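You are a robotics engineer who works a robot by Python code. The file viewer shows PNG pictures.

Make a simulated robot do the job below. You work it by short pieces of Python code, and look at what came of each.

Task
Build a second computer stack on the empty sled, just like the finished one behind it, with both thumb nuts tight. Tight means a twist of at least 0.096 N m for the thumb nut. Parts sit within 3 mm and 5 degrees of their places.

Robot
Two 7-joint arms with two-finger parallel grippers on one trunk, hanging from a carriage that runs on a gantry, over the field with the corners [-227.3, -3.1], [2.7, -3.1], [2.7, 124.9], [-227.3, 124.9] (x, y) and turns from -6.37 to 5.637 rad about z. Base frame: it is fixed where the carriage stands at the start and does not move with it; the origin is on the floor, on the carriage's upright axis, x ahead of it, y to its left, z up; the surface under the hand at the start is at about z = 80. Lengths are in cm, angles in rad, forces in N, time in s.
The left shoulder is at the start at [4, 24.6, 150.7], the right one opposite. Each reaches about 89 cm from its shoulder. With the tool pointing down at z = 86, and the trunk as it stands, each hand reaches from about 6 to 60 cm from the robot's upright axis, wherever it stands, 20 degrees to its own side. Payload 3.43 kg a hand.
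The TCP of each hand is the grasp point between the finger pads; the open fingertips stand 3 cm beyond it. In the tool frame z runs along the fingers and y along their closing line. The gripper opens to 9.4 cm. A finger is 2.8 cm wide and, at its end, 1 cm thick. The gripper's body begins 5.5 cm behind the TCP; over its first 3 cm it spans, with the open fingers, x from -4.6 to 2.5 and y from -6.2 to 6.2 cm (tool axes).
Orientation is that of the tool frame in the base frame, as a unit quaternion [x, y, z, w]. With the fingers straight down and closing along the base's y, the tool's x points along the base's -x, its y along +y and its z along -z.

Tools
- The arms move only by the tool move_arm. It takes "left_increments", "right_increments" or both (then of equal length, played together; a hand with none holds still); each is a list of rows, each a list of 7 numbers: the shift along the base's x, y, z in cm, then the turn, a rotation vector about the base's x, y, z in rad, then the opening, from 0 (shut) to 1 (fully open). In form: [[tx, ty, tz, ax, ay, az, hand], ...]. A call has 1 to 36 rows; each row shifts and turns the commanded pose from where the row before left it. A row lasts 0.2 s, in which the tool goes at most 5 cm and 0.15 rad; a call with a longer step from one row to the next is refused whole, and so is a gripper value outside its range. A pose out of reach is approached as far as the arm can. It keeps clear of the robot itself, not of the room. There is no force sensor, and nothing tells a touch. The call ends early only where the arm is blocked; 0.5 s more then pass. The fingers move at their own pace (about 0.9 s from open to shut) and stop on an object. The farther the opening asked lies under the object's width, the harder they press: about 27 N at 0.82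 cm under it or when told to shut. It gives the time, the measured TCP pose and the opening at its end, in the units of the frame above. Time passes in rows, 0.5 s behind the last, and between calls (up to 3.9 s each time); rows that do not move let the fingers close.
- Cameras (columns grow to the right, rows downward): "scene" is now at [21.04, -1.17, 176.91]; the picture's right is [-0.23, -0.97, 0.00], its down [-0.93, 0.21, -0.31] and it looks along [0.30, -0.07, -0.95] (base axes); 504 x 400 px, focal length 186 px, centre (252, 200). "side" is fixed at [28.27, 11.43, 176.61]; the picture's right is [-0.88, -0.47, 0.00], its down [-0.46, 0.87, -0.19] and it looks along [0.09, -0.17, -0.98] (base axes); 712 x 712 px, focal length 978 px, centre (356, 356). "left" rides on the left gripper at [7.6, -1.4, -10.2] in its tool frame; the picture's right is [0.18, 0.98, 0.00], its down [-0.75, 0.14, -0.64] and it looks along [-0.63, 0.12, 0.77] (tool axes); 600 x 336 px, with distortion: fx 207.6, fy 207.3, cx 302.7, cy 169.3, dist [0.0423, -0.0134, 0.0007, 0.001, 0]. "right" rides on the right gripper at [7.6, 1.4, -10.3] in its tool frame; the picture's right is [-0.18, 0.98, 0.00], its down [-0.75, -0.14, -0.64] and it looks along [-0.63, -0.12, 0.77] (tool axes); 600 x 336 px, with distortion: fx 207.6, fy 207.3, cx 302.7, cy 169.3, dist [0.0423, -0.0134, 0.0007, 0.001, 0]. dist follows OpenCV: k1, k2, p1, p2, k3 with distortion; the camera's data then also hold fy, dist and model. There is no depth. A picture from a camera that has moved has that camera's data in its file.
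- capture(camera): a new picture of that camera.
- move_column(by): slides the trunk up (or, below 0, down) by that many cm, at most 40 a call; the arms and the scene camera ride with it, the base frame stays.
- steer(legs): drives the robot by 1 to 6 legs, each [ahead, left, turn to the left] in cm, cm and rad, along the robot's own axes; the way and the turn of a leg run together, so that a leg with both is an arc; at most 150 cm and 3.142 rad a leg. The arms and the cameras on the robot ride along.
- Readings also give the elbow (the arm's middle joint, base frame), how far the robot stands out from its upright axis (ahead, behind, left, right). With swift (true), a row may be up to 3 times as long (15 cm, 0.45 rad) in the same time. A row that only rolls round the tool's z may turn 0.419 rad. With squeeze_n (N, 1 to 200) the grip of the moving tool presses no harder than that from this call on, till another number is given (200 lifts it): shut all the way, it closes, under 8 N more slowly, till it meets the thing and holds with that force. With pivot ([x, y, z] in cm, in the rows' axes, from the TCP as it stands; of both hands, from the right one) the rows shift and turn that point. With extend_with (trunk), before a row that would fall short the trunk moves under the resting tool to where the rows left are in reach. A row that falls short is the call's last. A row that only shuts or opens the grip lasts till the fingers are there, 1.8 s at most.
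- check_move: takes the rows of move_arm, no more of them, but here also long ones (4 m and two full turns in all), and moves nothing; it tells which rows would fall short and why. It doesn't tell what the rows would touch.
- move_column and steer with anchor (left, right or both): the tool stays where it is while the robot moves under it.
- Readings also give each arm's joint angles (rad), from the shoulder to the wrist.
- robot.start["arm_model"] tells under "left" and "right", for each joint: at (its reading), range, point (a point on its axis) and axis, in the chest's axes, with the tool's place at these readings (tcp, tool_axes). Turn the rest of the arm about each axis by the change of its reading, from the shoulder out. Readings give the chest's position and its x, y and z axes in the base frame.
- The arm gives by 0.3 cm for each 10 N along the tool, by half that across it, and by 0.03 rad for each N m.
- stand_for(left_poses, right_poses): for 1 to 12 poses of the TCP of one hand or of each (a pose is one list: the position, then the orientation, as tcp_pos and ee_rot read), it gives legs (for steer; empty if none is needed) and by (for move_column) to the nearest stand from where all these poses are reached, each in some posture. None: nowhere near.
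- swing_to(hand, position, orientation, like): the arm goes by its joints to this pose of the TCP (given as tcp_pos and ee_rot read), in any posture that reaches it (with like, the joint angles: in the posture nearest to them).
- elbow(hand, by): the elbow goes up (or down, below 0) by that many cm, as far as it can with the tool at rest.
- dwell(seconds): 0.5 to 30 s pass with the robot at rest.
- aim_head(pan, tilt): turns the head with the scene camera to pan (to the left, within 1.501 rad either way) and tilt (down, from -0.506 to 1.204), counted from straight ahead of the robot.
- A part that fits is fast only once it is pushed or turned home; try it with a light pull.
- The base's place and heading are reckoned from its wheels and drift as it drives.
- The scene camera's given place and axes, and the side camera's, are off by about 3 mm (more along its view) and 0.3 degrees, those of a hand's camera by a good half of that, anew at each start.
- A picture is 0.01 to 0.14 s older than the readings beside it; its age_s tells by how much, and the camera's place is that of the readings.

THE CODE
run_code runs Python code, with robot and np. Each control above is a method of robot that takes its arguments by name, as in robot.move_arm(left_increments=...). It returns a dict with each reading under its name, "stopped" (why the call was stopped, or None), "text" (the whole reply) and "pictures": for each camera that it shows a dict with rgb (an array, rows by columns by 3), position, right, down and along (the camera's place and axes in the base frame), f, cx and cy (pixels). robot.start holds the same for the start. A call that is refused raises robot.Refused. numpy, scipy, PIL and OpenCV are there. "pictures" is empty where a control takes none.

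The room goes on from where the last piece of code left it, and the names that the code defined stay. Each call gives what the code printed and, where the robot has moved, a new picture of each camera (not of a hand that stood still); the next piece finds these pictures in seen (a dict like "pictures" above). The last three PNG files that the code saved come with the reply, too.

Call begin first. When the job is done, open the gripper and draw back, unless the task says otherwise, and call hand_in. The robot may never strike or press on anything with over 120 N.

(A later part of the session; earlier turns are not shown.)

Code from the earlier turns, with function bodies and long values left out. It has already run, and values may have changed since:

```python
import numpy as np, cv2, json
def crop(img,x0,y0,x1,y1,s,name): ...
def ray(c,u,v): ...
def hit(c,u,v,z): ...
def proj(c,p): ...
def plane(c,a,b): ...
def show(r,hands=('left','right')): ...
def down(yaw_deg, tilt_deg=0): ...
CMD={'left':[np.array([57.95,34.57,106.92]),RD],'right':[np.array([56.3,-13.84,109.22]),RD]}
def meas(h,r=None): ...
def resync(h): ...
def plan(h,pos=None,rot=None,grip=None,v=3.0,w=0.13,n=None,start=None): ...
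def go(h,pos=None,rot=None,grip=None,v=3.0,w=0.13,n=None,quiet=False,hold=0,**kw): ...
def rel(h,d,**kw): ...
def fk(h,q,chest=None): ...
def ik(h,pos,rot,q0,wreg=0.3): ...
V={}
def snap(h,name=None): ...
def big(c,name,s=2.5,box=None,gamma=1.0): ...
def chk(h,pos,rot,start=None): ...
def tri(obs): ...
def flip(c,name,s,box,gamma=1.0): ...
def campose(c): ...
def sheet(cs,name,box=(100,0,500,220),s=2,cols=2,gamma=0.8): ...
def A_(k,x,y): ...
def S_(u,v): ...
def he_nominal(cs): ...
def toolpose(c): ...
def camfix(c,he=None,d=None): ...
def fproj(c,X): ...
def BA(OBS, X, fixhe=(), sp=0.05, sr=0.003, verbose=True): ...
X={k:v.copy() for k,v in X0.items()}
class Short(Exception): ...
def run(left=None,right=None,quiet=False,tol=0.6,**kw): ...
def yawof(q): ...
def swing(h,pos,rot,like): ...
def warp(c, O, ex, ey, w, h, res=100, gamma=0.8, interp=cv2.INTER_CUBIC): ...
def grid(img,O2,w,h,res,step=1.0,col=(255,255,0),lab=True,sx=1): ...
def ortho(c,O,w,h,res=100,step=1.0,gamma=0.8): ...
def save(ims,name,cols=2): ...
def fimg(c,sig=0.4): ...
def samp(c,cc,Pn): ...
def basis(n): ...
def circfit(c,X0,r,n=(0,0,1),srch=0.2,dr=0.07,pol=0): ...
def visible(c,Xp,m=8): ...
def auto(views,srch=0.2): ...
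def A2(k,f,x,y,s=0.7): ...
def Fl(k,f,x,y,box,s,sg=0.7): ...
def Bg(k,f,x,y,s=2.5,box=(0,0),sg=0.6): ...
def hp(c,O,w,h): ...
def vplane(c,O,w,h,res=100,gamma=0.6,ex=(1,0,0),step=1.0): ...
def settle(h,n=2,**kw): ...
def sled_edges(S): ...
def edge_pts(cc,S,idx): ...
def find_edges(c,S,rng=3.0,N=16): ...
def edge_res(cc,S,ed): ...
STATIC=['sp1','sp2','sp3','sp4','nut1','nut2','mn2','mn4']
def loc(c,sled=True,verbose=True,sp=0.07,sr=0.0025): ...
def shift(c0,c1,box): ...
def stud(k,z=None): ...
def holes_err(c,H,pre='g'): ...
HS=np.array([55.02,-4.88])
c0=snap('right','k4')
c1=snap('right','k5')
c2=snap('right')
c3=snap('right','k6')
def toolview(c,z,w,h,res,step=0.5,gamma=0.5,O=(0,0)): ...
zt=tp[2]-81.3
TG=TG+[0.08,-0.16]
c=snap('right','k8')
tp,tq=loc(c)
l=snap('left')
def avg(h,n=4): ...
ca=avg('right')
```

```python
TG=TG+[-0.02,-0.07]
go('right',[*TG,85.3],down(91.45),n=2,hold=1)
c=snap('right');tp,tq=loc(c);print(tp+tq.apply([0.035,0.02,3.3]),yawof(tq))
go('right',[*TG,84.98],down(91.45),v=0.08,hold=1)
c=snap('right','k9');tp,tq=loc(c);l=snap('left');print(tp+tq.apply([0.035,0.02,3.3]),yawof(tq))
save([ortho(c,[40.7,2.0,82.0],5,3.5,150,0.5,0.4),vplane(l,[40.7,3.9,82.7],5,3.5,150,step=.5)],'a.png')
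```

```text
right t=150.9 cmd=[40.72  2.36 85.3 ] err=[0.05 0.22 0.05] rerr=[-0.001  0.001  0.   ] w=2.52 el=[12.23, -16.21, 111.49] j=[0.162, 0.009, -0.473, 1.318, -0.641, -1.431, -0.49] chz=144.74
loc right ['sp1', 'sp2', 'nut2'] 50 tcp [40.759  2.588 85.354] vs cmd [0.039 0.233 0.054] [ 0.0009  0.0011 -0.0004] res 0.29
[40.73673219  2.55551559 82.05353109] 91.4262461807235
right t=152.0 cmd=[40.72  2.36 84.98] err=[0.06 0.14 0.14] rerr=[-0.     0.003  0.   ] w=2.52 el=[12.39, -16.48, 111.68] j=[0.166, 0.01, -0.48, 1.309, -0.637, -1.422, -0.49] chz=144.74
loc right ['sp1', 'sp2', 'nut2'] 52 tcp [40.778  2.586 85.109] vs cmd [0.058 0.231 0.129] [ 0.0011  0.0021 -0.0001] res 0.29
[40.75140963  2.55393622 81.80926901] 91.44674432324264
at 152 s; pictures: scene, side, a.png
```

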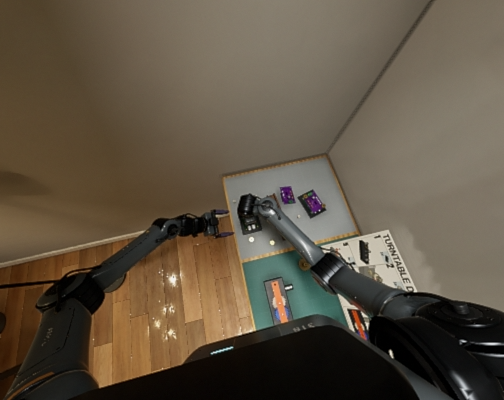

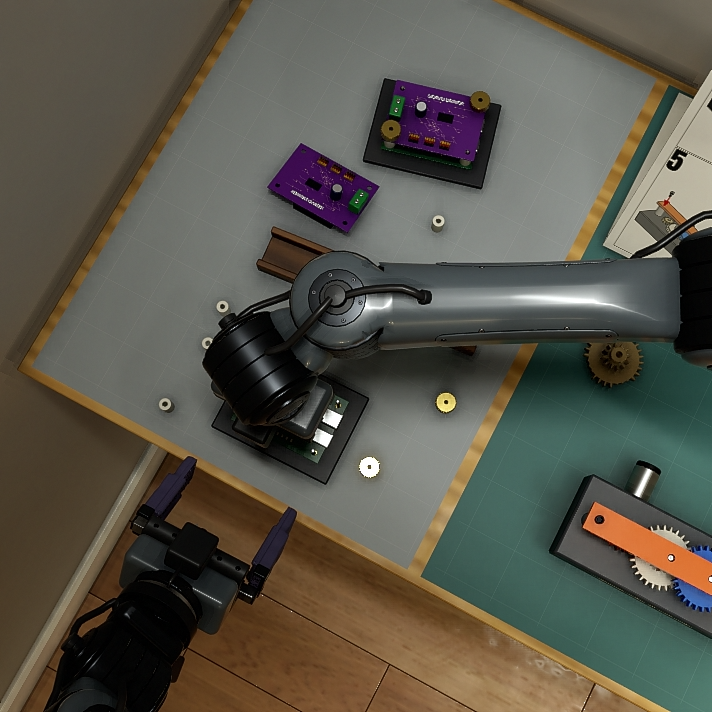

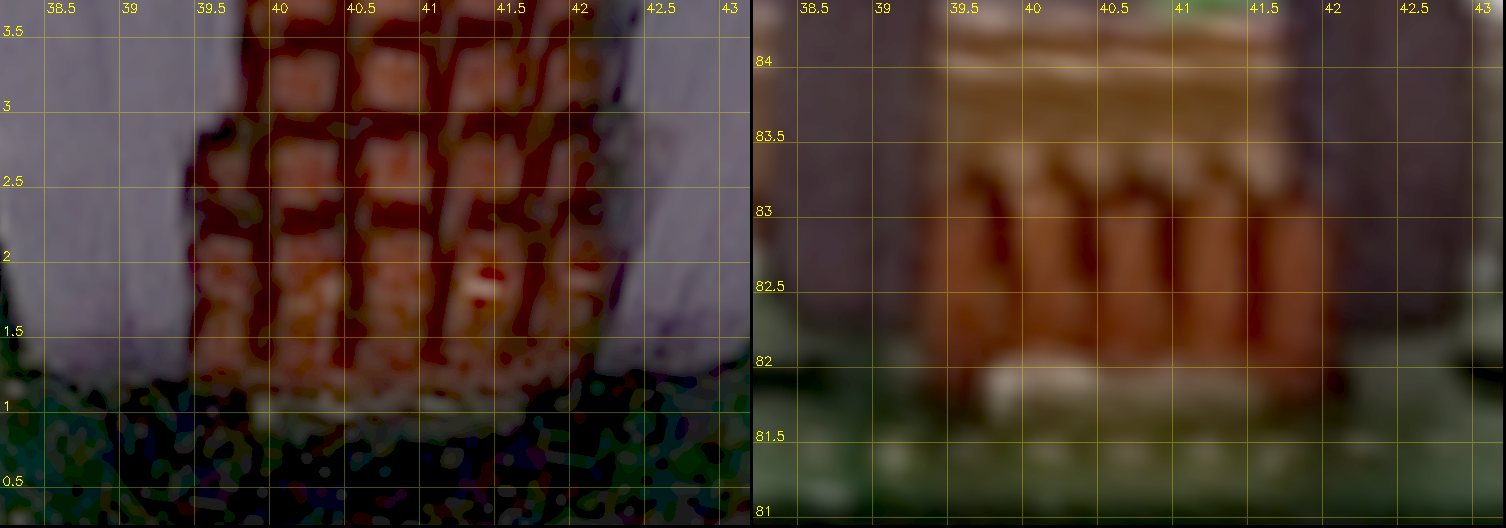

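```python
for z in (84.8,84.6):
    go('right',[*TG,z],down(91.45),v=0.1,hold=2)
    c=snap('right');tp,tq=loc(c);print(tp+tq.apply([0.035,0.02,3.3]),shift(V['k9'],c,(292,115,325,150)))
go('right',[*TG,84.95],down(91.45),v=0.2)
go('right',grip=0.36,n=1)
go('right',[*TG,89.5],down(91.45),v=1.2)
c=snap('right','k10');loc(c);l=snap('left')
save([ortho(c,[40.7,2.6,83.0],5,5,150,0.5,0.5),vplane(l,[40.7,3.9,82.7],5,3.5,150,step=.5)],'a.png')
```

```text
right t=152.9 cmd=[40.72  2.36 84.8 ] err=[0.07 0.15 0.32] rerr=[-0.003  0.003  0.   ] w=2.52 el=[12.39, -16.48, 111.68] j=[0.168, 0.01, -0.48, 1.307, -0.637, -1.424, -0.49] chz=144.74
loc right ['sp1', 'sp2', 'nut2'] 52 tcp [40.782  2.589 85.107] vs cmd [0.062 0.234 0.307] [ 0.0001  0.0026 -0.0001] res 0.31
[40.75401517  2.55378183 81.80743355] [ 0.04 -0.01  0.98]
right t=153.8 cmd=[40.72  2.36 84.6 ] err=[0.11 0.17 0.48] rerr=[-0.003  0.003  0.   ] w=2.52 el=[12.39, -16.48, 111.68] j=[0.169, 0.01, -0.482, 1.302, -0.635, -1.421, -0.49] chz=144.74
loc right ['sp1', 'sp2', 'nut2'] 52 tcp [40.781  2.595 85.022] vs cmd [0.061 0.24  0.422] [-0.0006  0.0027  0.    ] res 0.41
[40.75329107  2.55748916 81.72231941] [0.06 0.57 0.91]
right t=154.4 cmd=[40.72  2.36 84.95] err=[0.11 0.17 0.13] rerr=[-0.     0.003  0.   ] w=2.52 el=[12.39, -16.48, 111.68] j=[0.168, 0.01, -0.482, 1.306, -0.635, -1.421, -0.49] chz=144.72
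right t=155.2 cmd=[40.72  2.36 84.95] err=[-0.02  0.23 -0.13] rerr=[-0.003  0.003  0.   ] w=3.42 el=[12.39, -16.48, 111.68] j=[0.169, 0.012, -0.483, 1.3, -0.634, -1.417, -0.49] chz=144.73
right t=156.4 cmd=[40.72  2.36 89.5 ] err=[-0.08  0.15  0.02] rerr=[-0.     0.003  0.   ] w=3.42 el=[10.75, -14.65, 111.34] j=[0.11, -0.052, -0.367, 1.457, -0.71, -1.581, -0.515] chz=144.74
loc right ['sp1', 'sp2', 'nut2'] 55 tcp [40.658  2.556 89.594] vs cmd [-0.062  0.201  0.094] [0.0016 0.0027 0.0008] res 0.22
at 156 s; pictures: scene, right, side, a.png
```

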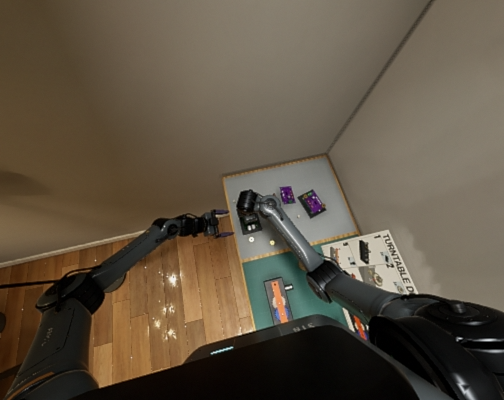

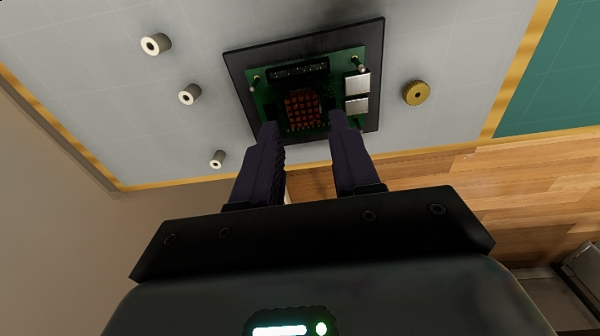

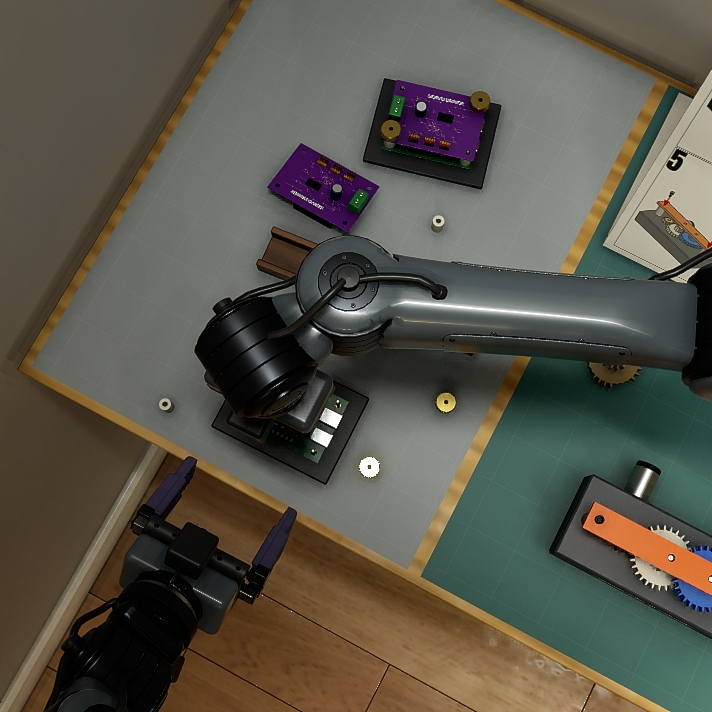

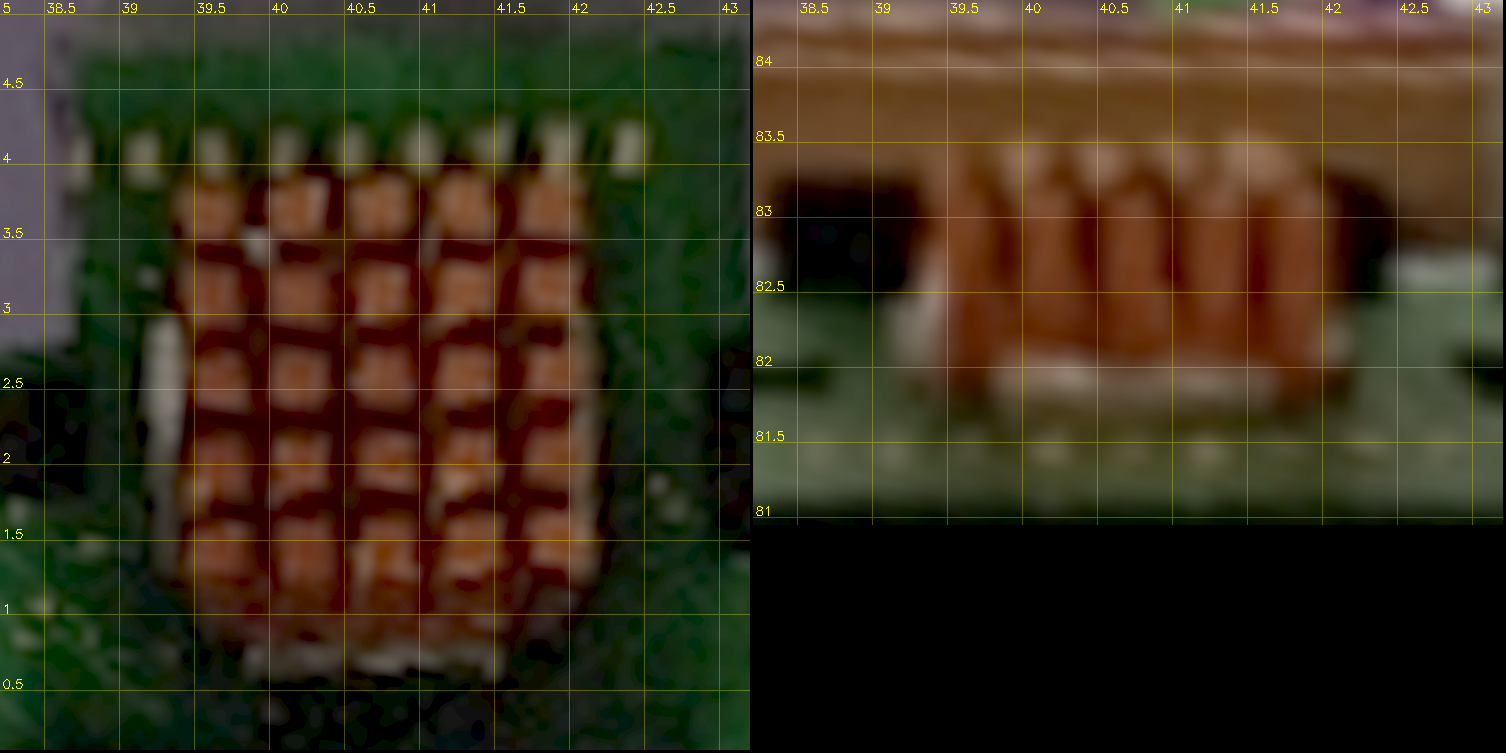

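```python
def warp(c,O,ex,ey,w,h,res=100,gamma=0.8,interp=cv2.INTER_CUBIC):
    a=(np.arange(int(w*res))+.5)/res-w/2;b=h/2-(np.arange(int(h*res))+.5)/res
    Pn=np.array(O,float)+a[None,:,None]*np.array(ex,float)+b[:,None,None]*np.array(ey,float)
    uv=fproj(camfix(c),Pn.reshape(-1,3)).reshape(len(b),len(a),2).astype(np.float32)
    img=cv2.remap(np.asarray(c['rgb']),uv[...,0],uv[...,1],interp)
    return (255*(np.clip(img,0,255)/255.)**gamma).astype(np.uint8)
def pick_spacer(k,yaw=0):
    p=X[k].copy()
    if CMD['right'][0][2]<89: go('right',[*CMD['right'][0][:2],89.5],quiet=True)
    go('right',[p[0],p[1],89],down(yaw),grip=0.27,quiet=True)
    go('right',[p[0],p[1],86],down(yaw),v=1,quiet=True)
    if k in STATIC: STATIC.remove(k)
    c=snap('right');c.pop('d',None);tp,tq=camfix(c)['tool']
    Xf,uv,sc=circfit(c,p,0.23,srch=0.4,pol=1);e=Xf-(tp+tq.apply([0,0,tp[2]-p[2]]));print('spacer - axis',e.round(3),sc)
    assert sc>0.3 and np.linalg.norm(e)<0.45
    go('right',[p[0]+e[0],p[1]+e[1],83.88],down(yaw),v=0.6)
    c0=snap('right')
    go('right',grip=0.0,n=1,squeeze_n=20);settle('right',1);c1=snap('right',k+'a')
    rel('right',[0,0,0.6],v=0.3,quiet=True)
    go('right',[*CMD['right'][0][:2],89],v=1.0);c2=snap('right',k+'b')
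    zt=camfix(c1)['tool'][0][2]-82.03;print('zt',zt)
    save([toolview(c,zt,4,3,130) for c in (c0,c1,c2)],'a.png',3)
    return zt
zt=pick_spacer('sp1')
```

```text
spacer - axis [-0.045 -0.091 -0.   ] 0.2927766257378171
Traceback (most recent call last):
  File "code41", line 25, in <module>
    zt=pick_spacer('sp1')
  File "code41", line 16, in pick_spacer
    assert sc>0.3 and np.linalg.norm(e)<0.45
           ^^^^^^^^^^^^^^^^^^^^^^^^^^^^^^^^^
AssertionError
at 160 s; pictures: scene, right, side
```

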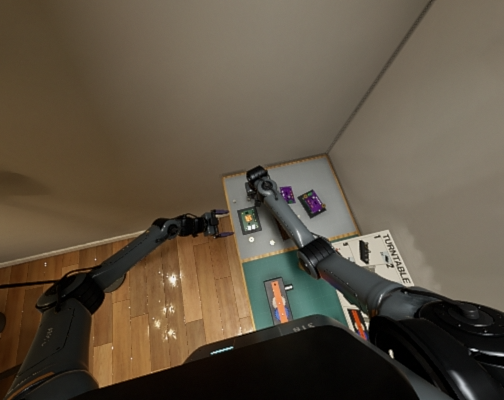

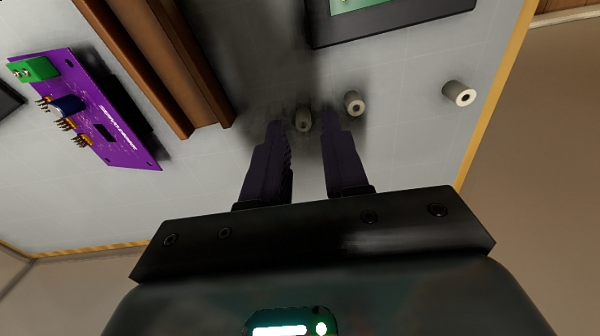

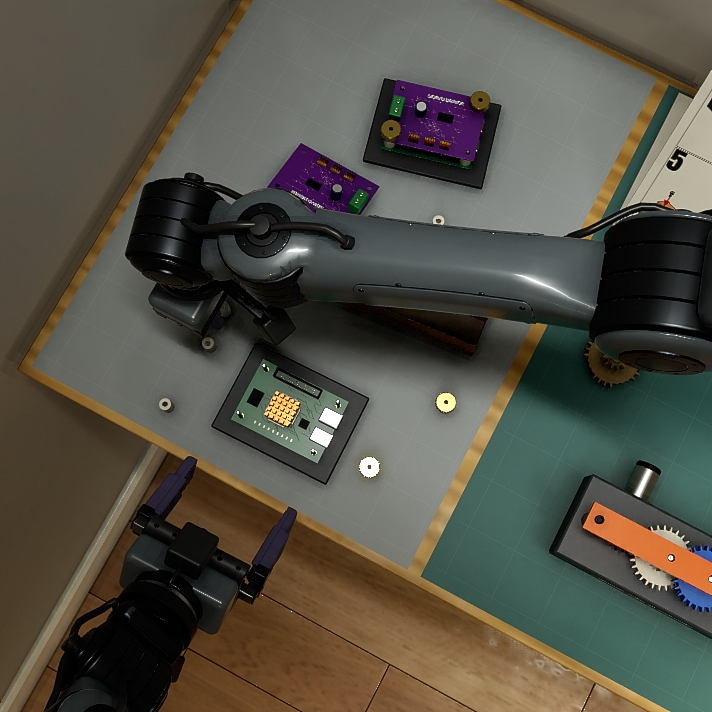

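```python
def pick_spacer(k,yaw=0,approach=True):
    p=X[k].copy()
    if approach:
        if CMD['right'][0][2]<89: go('right',[*CMD['right'][0][:2],89.5],quiet=True)
        go('right',[p[0],p[1],89],down(yaw),grip=0.27,quiet=True)
        go('right',[p[0],p[1],86],down(yaw),v=1,quiet=True)
    if k in STATIC: STATIC.remove(k)
    c=snap('right');c.pop('d',None);tp,tq=camfix(c)['tool']
    Xf,uv,sc=circfit(c,p,0.23,srch=0.4,pol=1);e=Xf-(tp+tq.apply([0,0,tp[2]-p[2]]));print('spacer - axis',e.round(3),sc)
    assert sc>0.18 and np.linalg.norm(e)<0.45
    go('right',[p[0]+e[0],p[1]+e[1],83.88],down(yaw),v=0.6)
    c0=snap('right')
    go('right',grip=0.0,n=1,squeeze_n=20);settle('right',1);c1=snap('right',k+'a')
    rel('right',[0,0,0.6],v=0.3,quiet=True)
    go('right',[*CMD['right'][0][:2],89],v=1.0);c2=snap('right',k+'b')
    zt=camfix(c1)['tool'][0][2]-82.03;print('zt',zt)
    save([toolview(c,zt,4,3,130) for c in (c0,c1,c2)],'a.png',3)
    return zt
zt=pick_spacer('sp1',approach=False)
```

```text
spacer - axis [-0.04  -0.091 -0.   ] 0.2933223291489027
right t=161.6 cmd=[51.02 -3.79 83.88] err=[0.03 0.2  0.03] rerr=[0.    0.004 0.002] w=2.53 el=[17.99, -13.36, 113.67] j=[0.339, -0.101, -0.269, 0.997, 0.017, -1.351, 0.269] chz=144.74
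right t=163.3 cmd=[51.02 -3.79 83.88] err=[0.09 0.09 0.01] rerr=[0.    0.004 0.002] w=1.11 el=[17.99, -13.14, 114.07] j=[0.337, -0.099, -0.267, 0.998, 0.016, -1.351, 0.269] chz=144.74
right t=165.8 cmd=[51.02 -3.79 89.  ] err=[0.01 0.06 0.  ] rerr=[0.    0.004 0.002] w=1.11 el=[16.65, -13.79, 113.47] j=[0.295, -0.087, -0.276, 1.203, 0.021, -1.511, 0.267] chz=144.74
zt 1.886400399221074
at 166 s; pictures: scene, right, side, a.png
```

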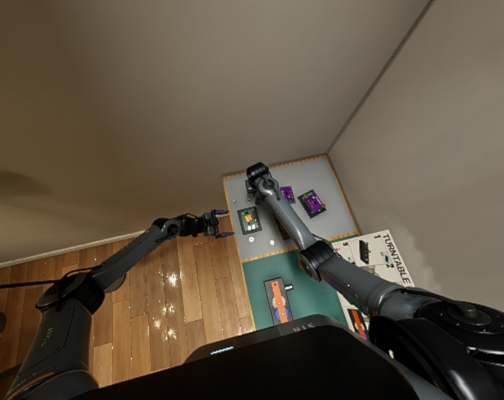

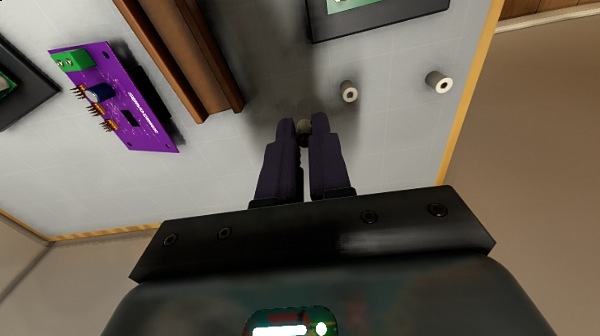

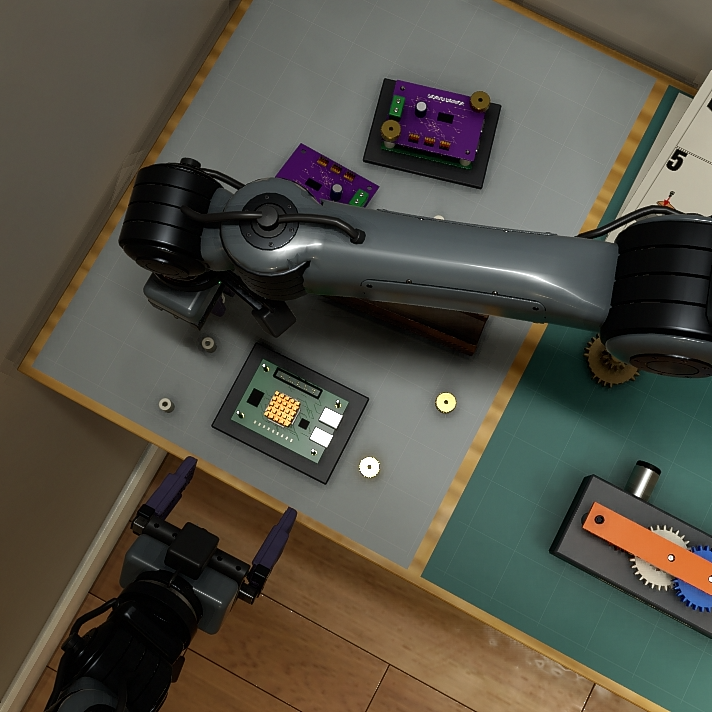

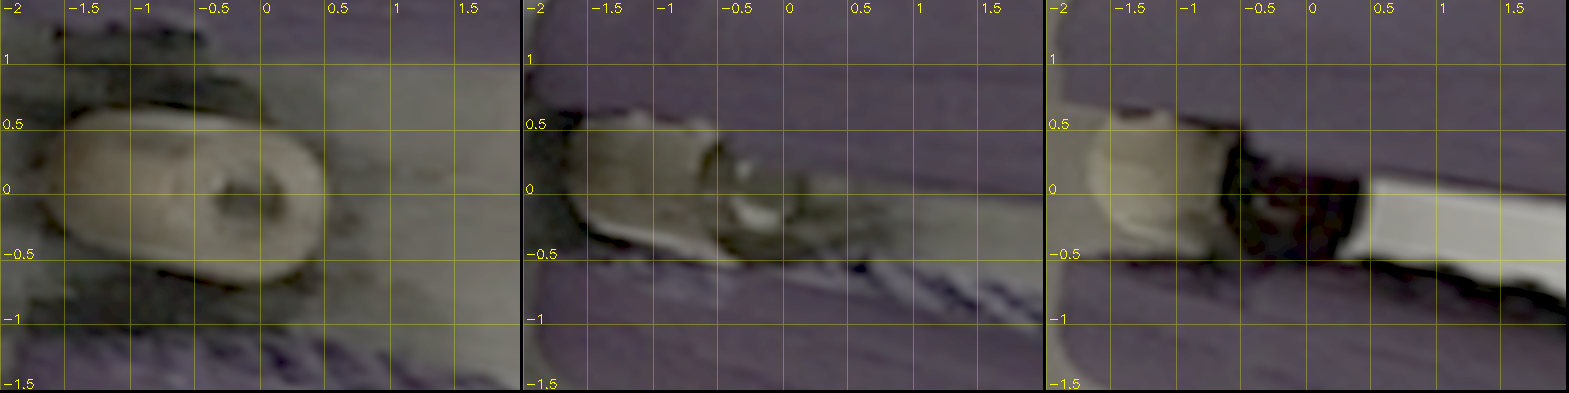

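```python
def hover_report(k,off,zb,name='a.png'):
    c=snap('right');tp,tq=loc(c);b=tp+tq.apply([off[0],off[1],zb]);s=stud(k);print('bottom-tip',(b-s).round(3))
    l=snap('left')
    cc=camfix(c)
    ims=[vplane(l,s+[0,0,0.2],3,3.5,170,step=.5),vplane(c,s+[0,0,0.2],3,3.5,170,step=.5,ex=(0,1,0),gamma=0.5)]
    for im in ims: cv2.line(im,(255,0),(255,594),(255,0,0),1)
    save(ims,name);return b-s
OFF=np.array([0.1,0.02]);ZB=zt+2.0
s=stud(1);TG=s[:2]+[OFF[0],-OFF[1]]-[0.03,0.08]
go('right',[*CMD['right'][0][:2],89.6],quiet=True)
go('right',[*TG,89.6],down(0),v=2,quiet=True)
go('right',[*TG,88.15],down(0),v=0.5,hold=1)
e=hover_report(1,OFF,ZB)
```

```text
right t=168.6 cmd=[44.26 -0.3  88.15] err=[ 0.06  0.12 -0.06] rerr=[0.    0.002 0.002] w=1.11 el=[11.29, -14.31, 111.77] j=[0.131, -0.061, -0.41, 1.389, 0.07, -1.534, 0.344] chz=144.74
loc right [] 19 tcp [44.418 -0.271 88.141] vs cmd [ 0.156  0.028 -0.009] [0.     0.0003 0.0013] res 0.13
bottom-tip [ 0.125 -0.053  0.304]
at 169 s; pictures: scene, right, side, a.png
```

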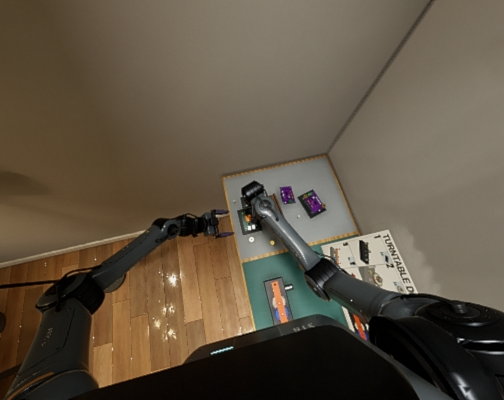

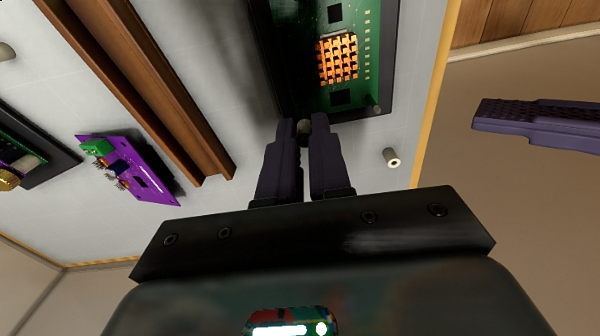

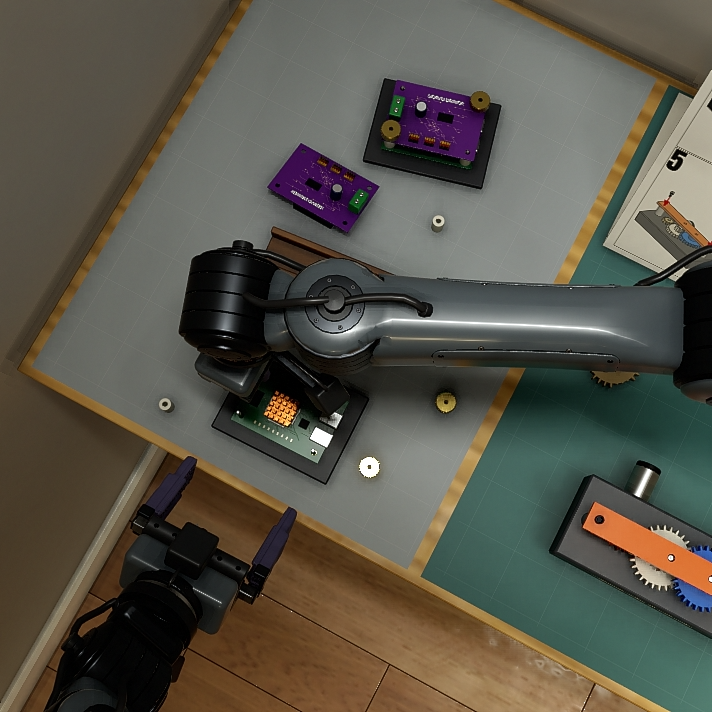

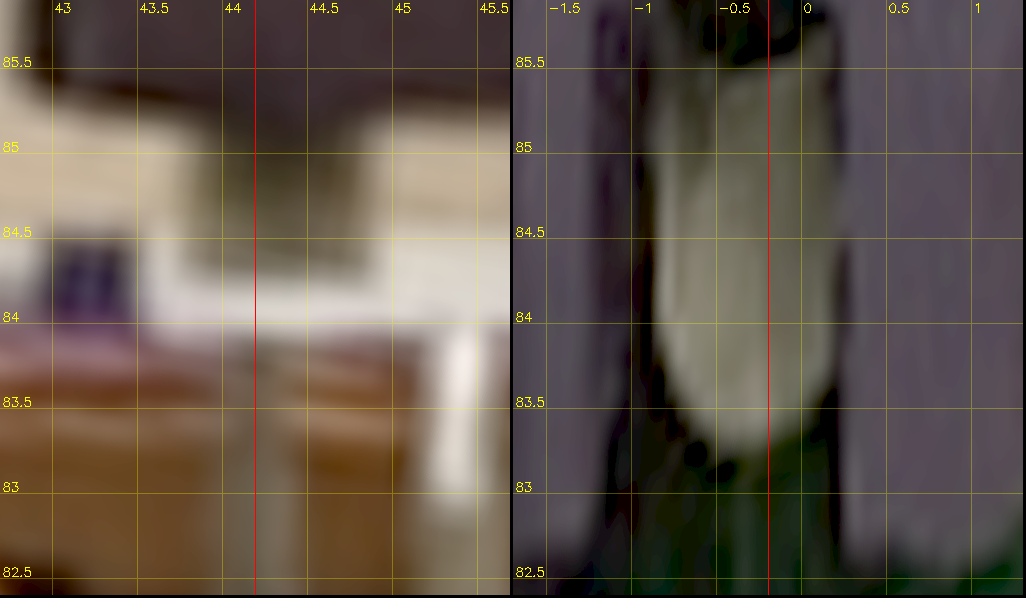

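```python
def stretch(im,lo=1,hi=99):
    a,b=np.percentile(im,[lo,hi]);return np.clip((im.astype(float)-a)/(b-a)*255,0,255).astype(np.uint8)
def hover_report(k,off,zb,name='a.png',zc=None):
    c=avg('right',5);tp,tq=loc(c);b=tp+tq.apply([off[0],off[1],zb]);s=stud(k);print('bottom-tip',(b-s).round(3))
    l=avg('left',3)
    ex=tq.apply([0,1,0]);ex[2]=0;ex/=np.linalg.norm(ex)
    ims=[vplane(l,s+[0,0,0.0],3,4,170,step=.5),vplane(c,s+[0,0,-0.6],3,4,170,step=.5,ex=ex,gamma=0.4)]
    for im in ims: cv2.line(im,(255,0),(255,680),(255,0,0),1)
    save(ims,name);return b-s
OFF=np.array([0.1,-0.025])
TG=TG+[-0.13,0.09]
go('right',[*TG,88.05],down(0),n=2,hold=1)
e=hover_report(1,OFF,ZB)
```

```text
right t=169.4 cmd=[44.13 -0.21 88.05] err=[0.01 0.12 0.1 ] rerr=[0.    0.004 0.002] w=1.11 el=[11.2, -14.38, 111.21] j=[0.127, -0.061, -0.415, 1.393, 0.072, -1.536, 0.347] chz=144.74
loc right [] 19 tcp [44.214 -0.118 88.156] vs cmd [0.083 0.09  0.106] [0.0003 0.0017 0.0015] res 0.12
bottom-tip [-0.084  0.056  0.32 ]
at 169 s; pictures: scene, side, a.png
```

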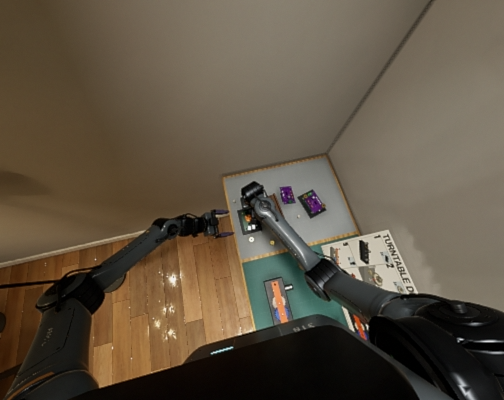

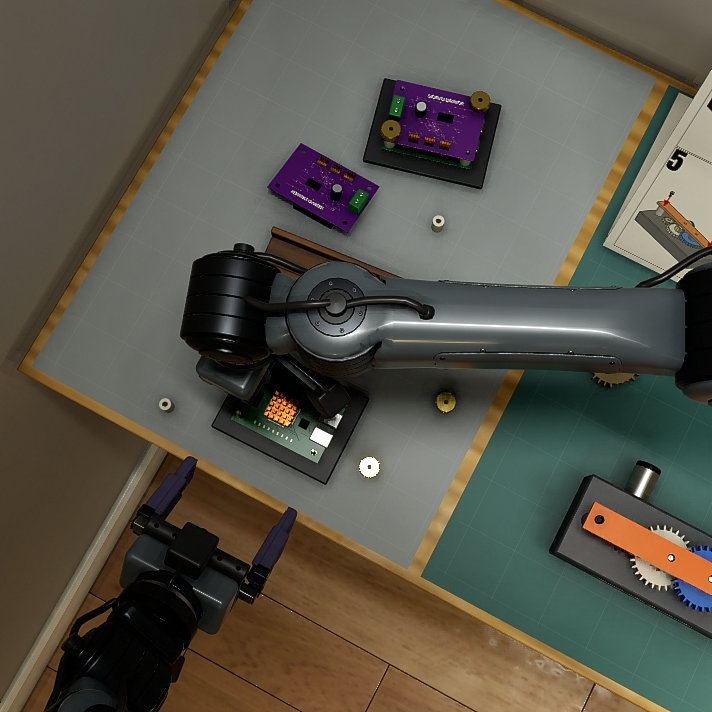

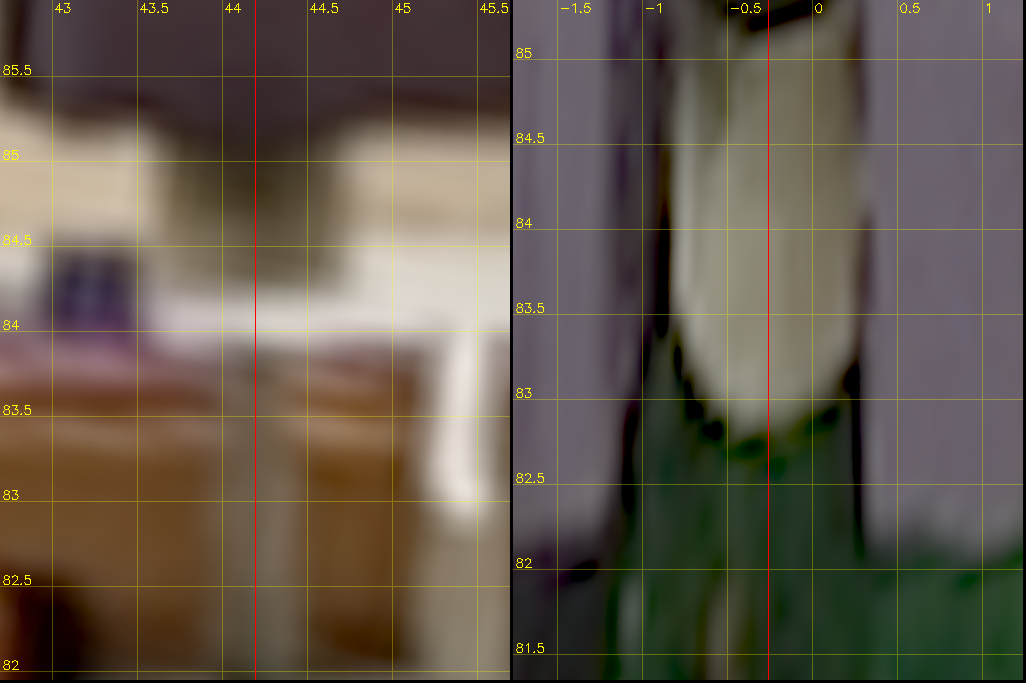

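```python
def lower(TG,yaw,zs,box=(297,116,312,140),lim=0.7):
    ref=avg('right',3)
    for z in zs:
        go('right',[*TG,z],down(yaw),v=0.15,quiet=True);c=avg('right',3);sh=shift(ref,c,box)
        ez=c['tp'][0][2]-z if 'tp' in c else toolpose(c)[0][2]-z
        print(z,'ez',round(ez,2),sh)
        if ez>0.28 or (sh is not None and abs(sh[:2]).max()>lim and sh[2]>0.8): print('halt');return False
    return True
TG=TG+[0.03,0.0]
ok=lower(TG,0,[87.7,87.4,87.0,86.5])
e=hover_report(1,OFF,ZB)
```

```text
87.7 ez 0.07 [-0.04 -0.01  0.98]
87.4 ez -0.04 [-0.12  0.05  0.97]
87.0 ez -0.03 [-0.11  0.03  0.96]
86.5 ez 0.04 [-0.18  0.09  0.91]
loc right [] 19 tcp [44.319 -0.165 86.568] vs cmd [0.157 0.043 0.068] [-0.0005  0.0016  0.0017] res 0.63
bottom-tip [ 0.021  0.006 -1.268]
at 173 s; pictures: scene, right, side, a.png
```

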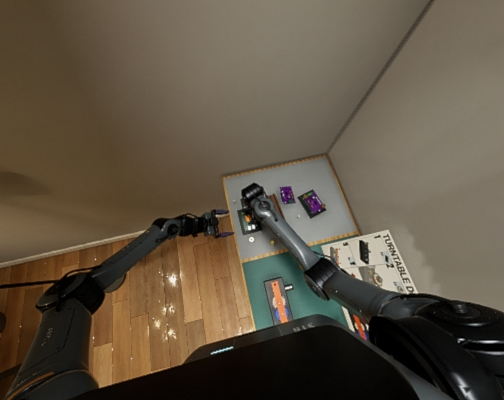

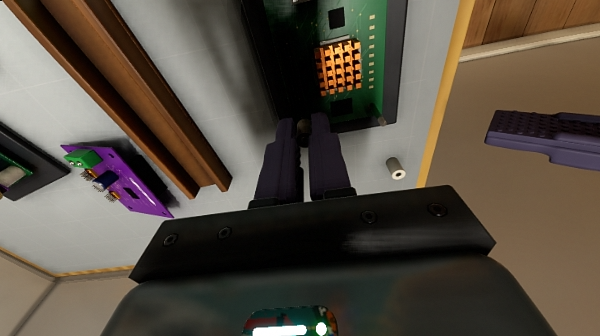

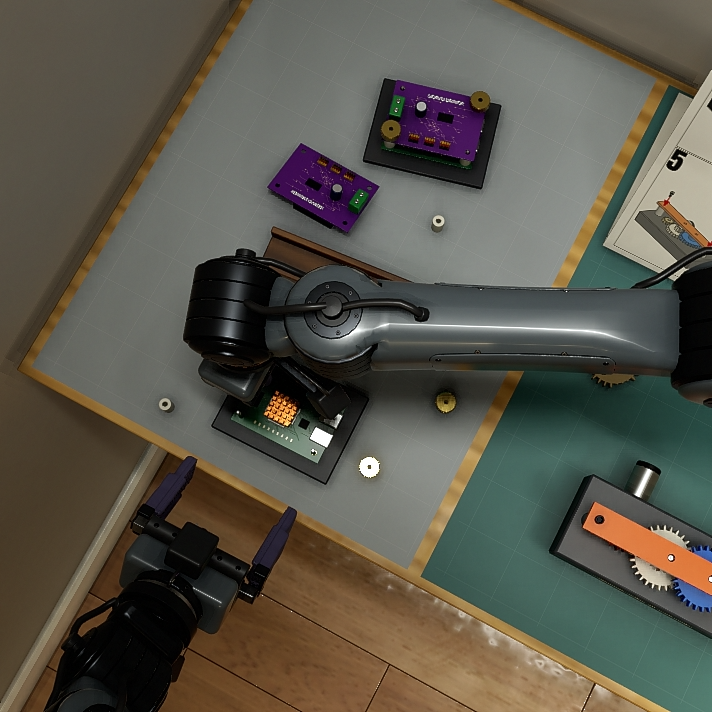

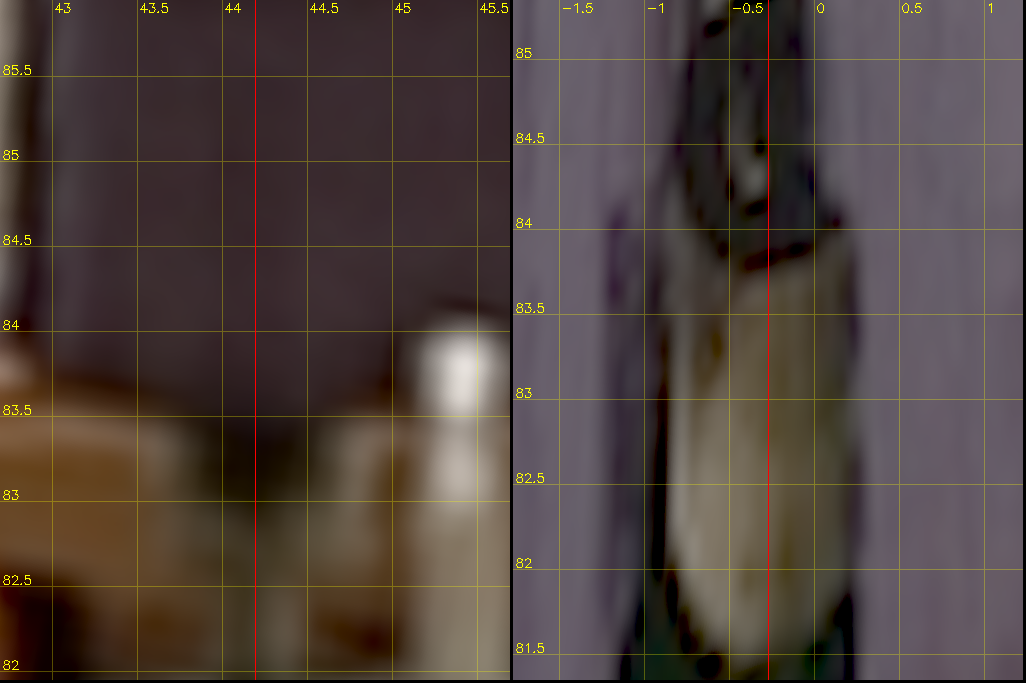

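```python
def finish_spacer(TG,yaw=0,z=85.62):
    go('right',[*TG,z],down(yaw),v=0.25)
    go('right',grip=0.22,n=1,quiet=True)
    go('right',[*TG,89.6],down(yaw),v=1.0,quiet=True)
    return snap('left')
l=finish_spacer(TG)
save([vplane(l,[40.14,2.3,82.5],13,5,100,step=1)],'b.png',1)
zt=pick_spacer('sp4')
```

```text
right t=173.9 cmd=[44.16 -0.21 85.62] err=[ 0.04 -0.01 -0.01] rerr=[0.    0.004 0.002] w=1.11 el=[11.4, -14.09, 111.77] j=[0.14, -0.07, -0.408, 1.306, 0.068, -1.463, 0.344] chz=144.74
spacer - axis [-0.048 -0.17  -0.   ] 0.2901798358320454
right t=180.3 cmd=[ 36.07 -21.94  83.88] err=[0.02 0.04 0.05] rerr=[0.    0.004 0.002] w=2.53 el=[1.08, -17.61, 111.04] j=[-0.178, -0.014, 0.141, 1.618, -0.087, -1.44, -0.056] chz=144.74
right t=181.2 cmd=[ 36.07 -21.94  83.88] err=[0.02 0.04 0.06] rerr=[0.    0.002 0.002] w=1.1 el=[1.08, -17.61, 111.04] j=[-0.178, -0.014, 0.141, 1.62, -0.087, -1.44, -0.056] chz=144.74
right t=183.7 cmd=[ 36.07 -21.94  89.  ] err=[ 0.06  0.1  -0.11] rerr=[0.    0.004 0.002] w=1.09 el=[0.25, -16.94, 110.67] j=[-0.199, -0.031, 0.155, 1.778, -0.096, -1.578, -0.065] chz=144.74
zt 1.8970459154285777
at 184 s; pictures: scene, right, side, b.png, a.png
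```

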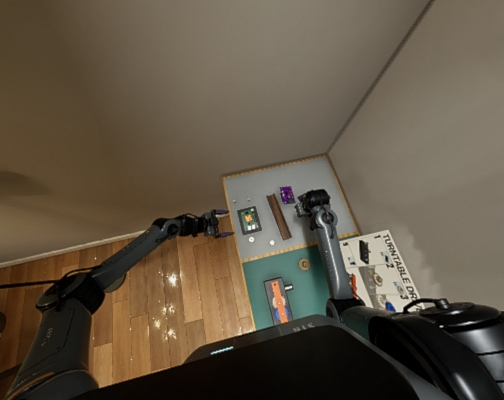

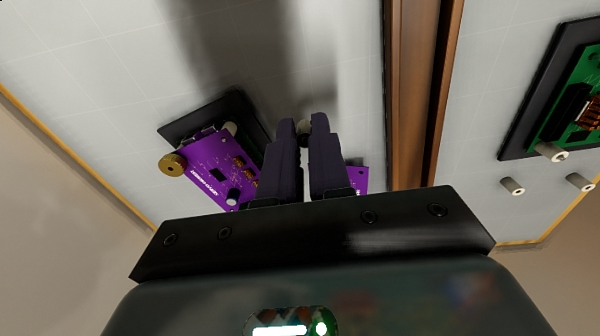

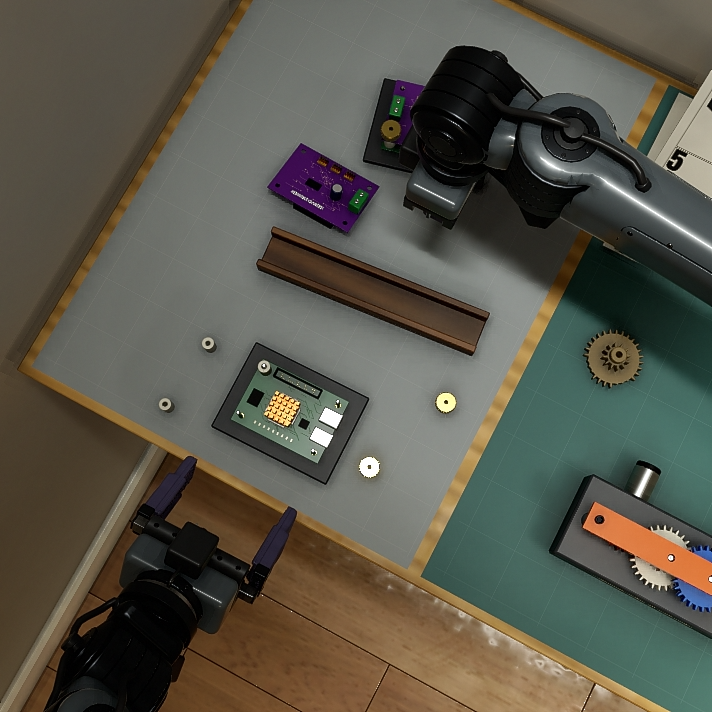

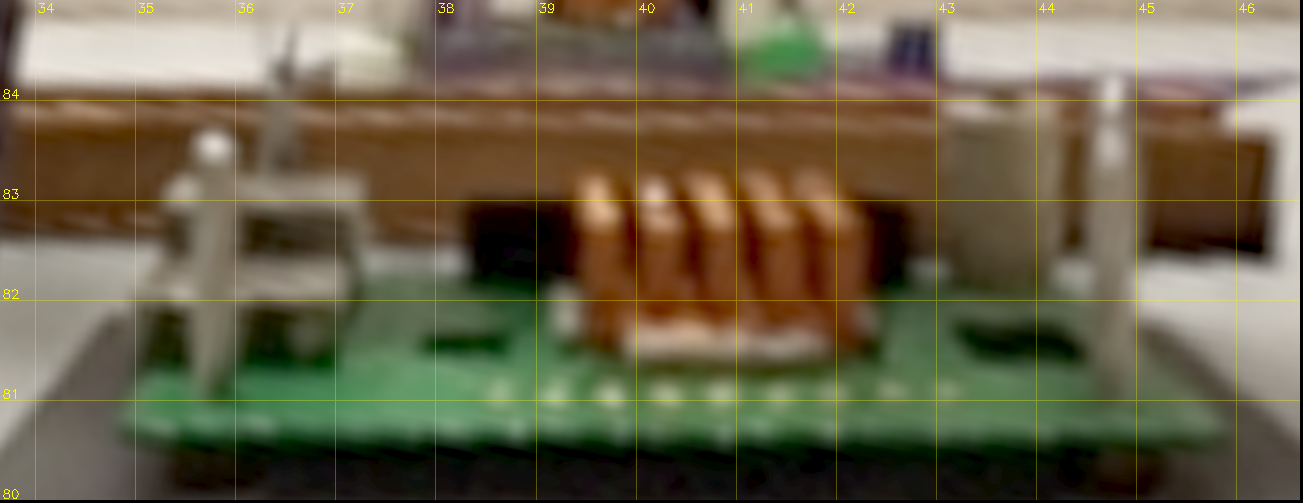

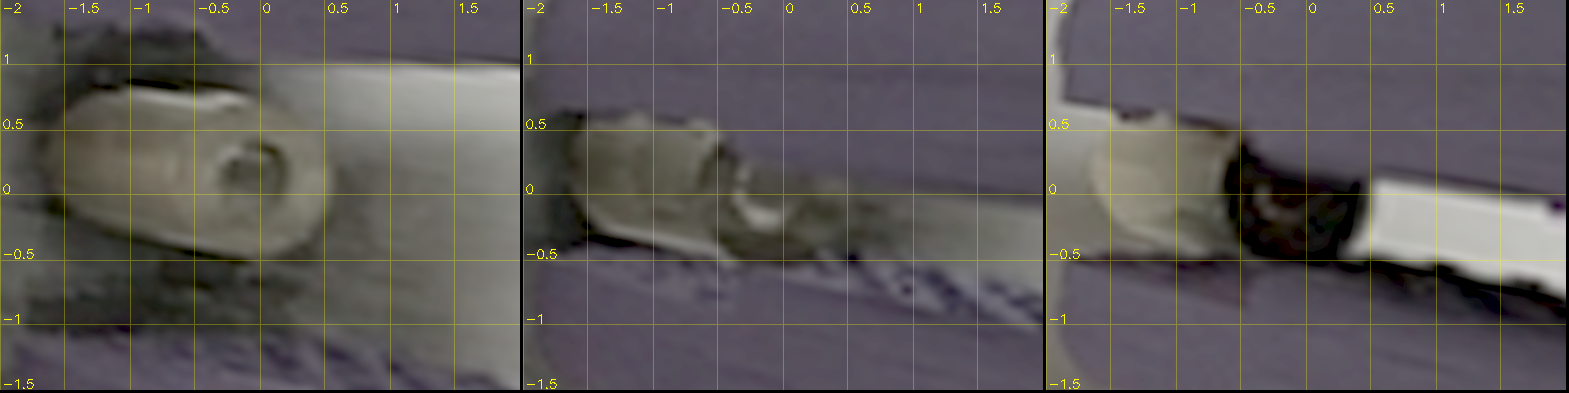

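```python
OFF=np.array([0.08,0.0]);ZB=zt+2.0
s=stud(2);TG=s[:2]+[OFF[0],-OFF[1]]-[0.08,0.05]
go('right',[*CMD['right'][0][:2],90],quiet=True)
go('right',[*TG,90],down(0),v=2.5,quiet=True)
go('right',[*TG,88.7],down(0),v=0.5,hold=1)
e=hover_report(2,OFF,ZB)
```

```text
right t=187.4 cmd=[36.19 -0.43 88.7 ] err=[-0.01  0.2   0.12] rerr=[0.    0.002 0.002] w=1.09 el=[4.46, -17.46, 110.87] j=[-0.07, 0.038, -0.508, 1.656, 0.082, -1.578, 0.428] chz=144.74
loc right ['nut2'] 35 tcp [36.204 -0.315 88.76 ] vs cmd [0.011 0.115 0.06 ] [0.0006 0.0003 0.0012] res 0.26
bottom-tip [-0.07   0.067  0.363]
at 187 s; pictures: scene, right, side, a.png
```

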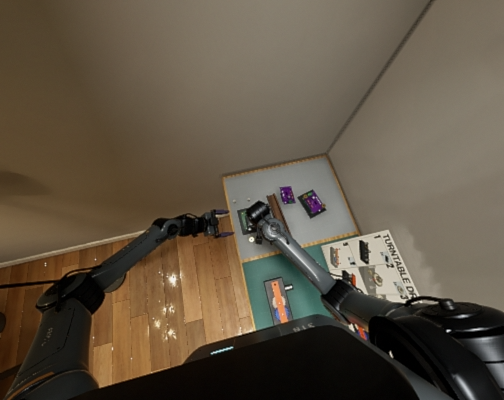

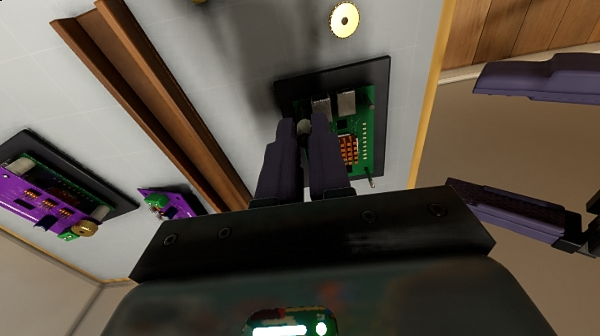

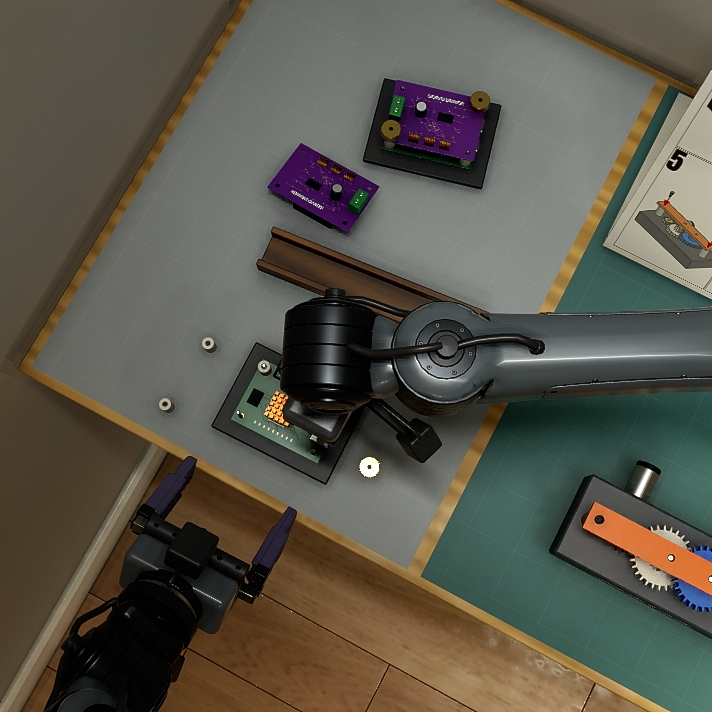

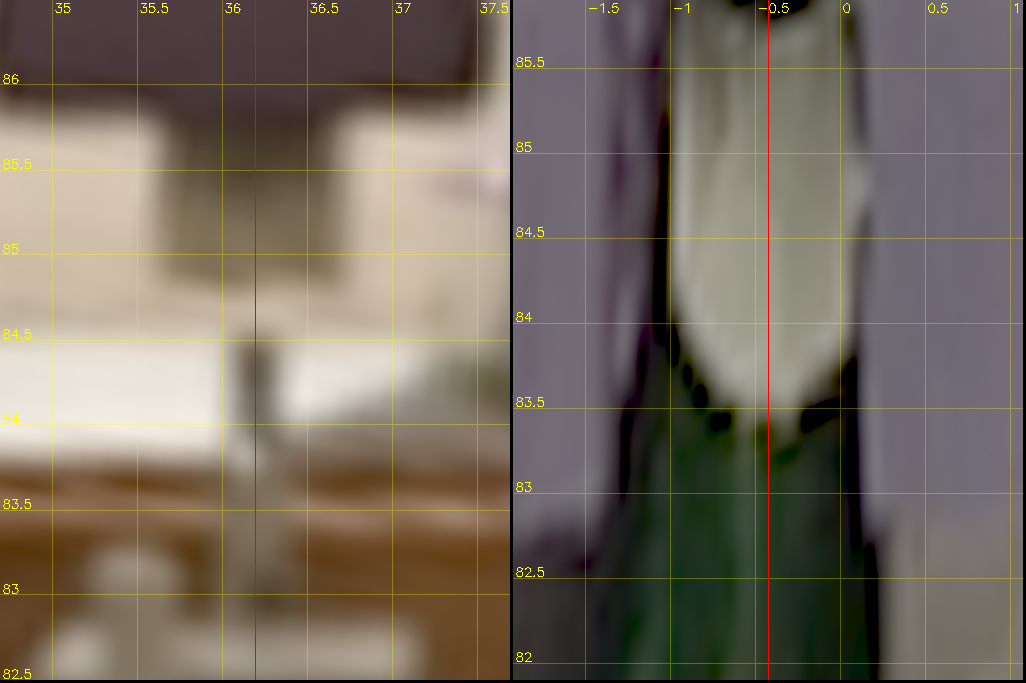

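```python
TG=TG+[0.04,-0.03]
ok=lower(TG,0,[88.4,88.1,87.8,87.4,86.8])
if ok:
    l=finish_spacer(TG,z=86.05)
    save([vplane(l,[40.14,2.3,82.5],13,5,100,step=1)],'b.png',1)
    zt=pick_spacer('sp2')
```

```text
88.4 ez 0.0 [-0.04  0.08  0.99]
88.1 ez -0.02 [-0.06  0.12  0.98]
87.8 ez 0.04 [-0.05  0.1   0.98]
87.4 ez -0.0 [-0.05  0.15  0.98]
86.8 ez -0.01 [-0.07  0.16  0.97]
right t=192.3 cmd=[36.23 -0.46 86.05] err=[ 0.04 -0.01  0.  ] rerr=[0.    0.002 0.002] w=1.09 el=[4.61, -16.72, 110.83] j=[-0.065, 0.03, -0.499, 1.574, 0.079, -1.503, 0.421] chz=144.74
spacer - axis [ 0.07  -0.137 -0.   ] 0.27220277963091943
right t=198.3 cmd=[50.57  0.09 83.88] err=[-0.11  0.21 -0.09] rerr=[0.    0.004 0.002] w=2.46 el=[18.38, -11.81, 114.28] j=[0.354, -0.138, -0.337, 0.955, 0.031, -1.335, 0.332] chz=144.74
right t=199.8 cmd=[50.57  0.09 83.88] err=[ 0.03  0.13 -0.01] rerr=[0.    0.002 0.002] w=1.07 el=[18.52, -11.7, 114.56] j=[0.353, -0.138, -0.337, 0.958, 0.031, -1.337, 0.332] chz=144.74
right t=202.3 cmd=[50.57  0.09 89.  ] err=[ 0.03  0.09 -0.02] rerr=[0.    0.002 0.002] w=1.07 el=[17.17, -12.69, 113.83] j=[0.312, -0.12, -0.347, 1.166, 0.037, -1.501, 0.328] chz=144.74
zt 1.8921286214445558
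at 202 s; pictures: scene, right, side, b.png, a.png
```

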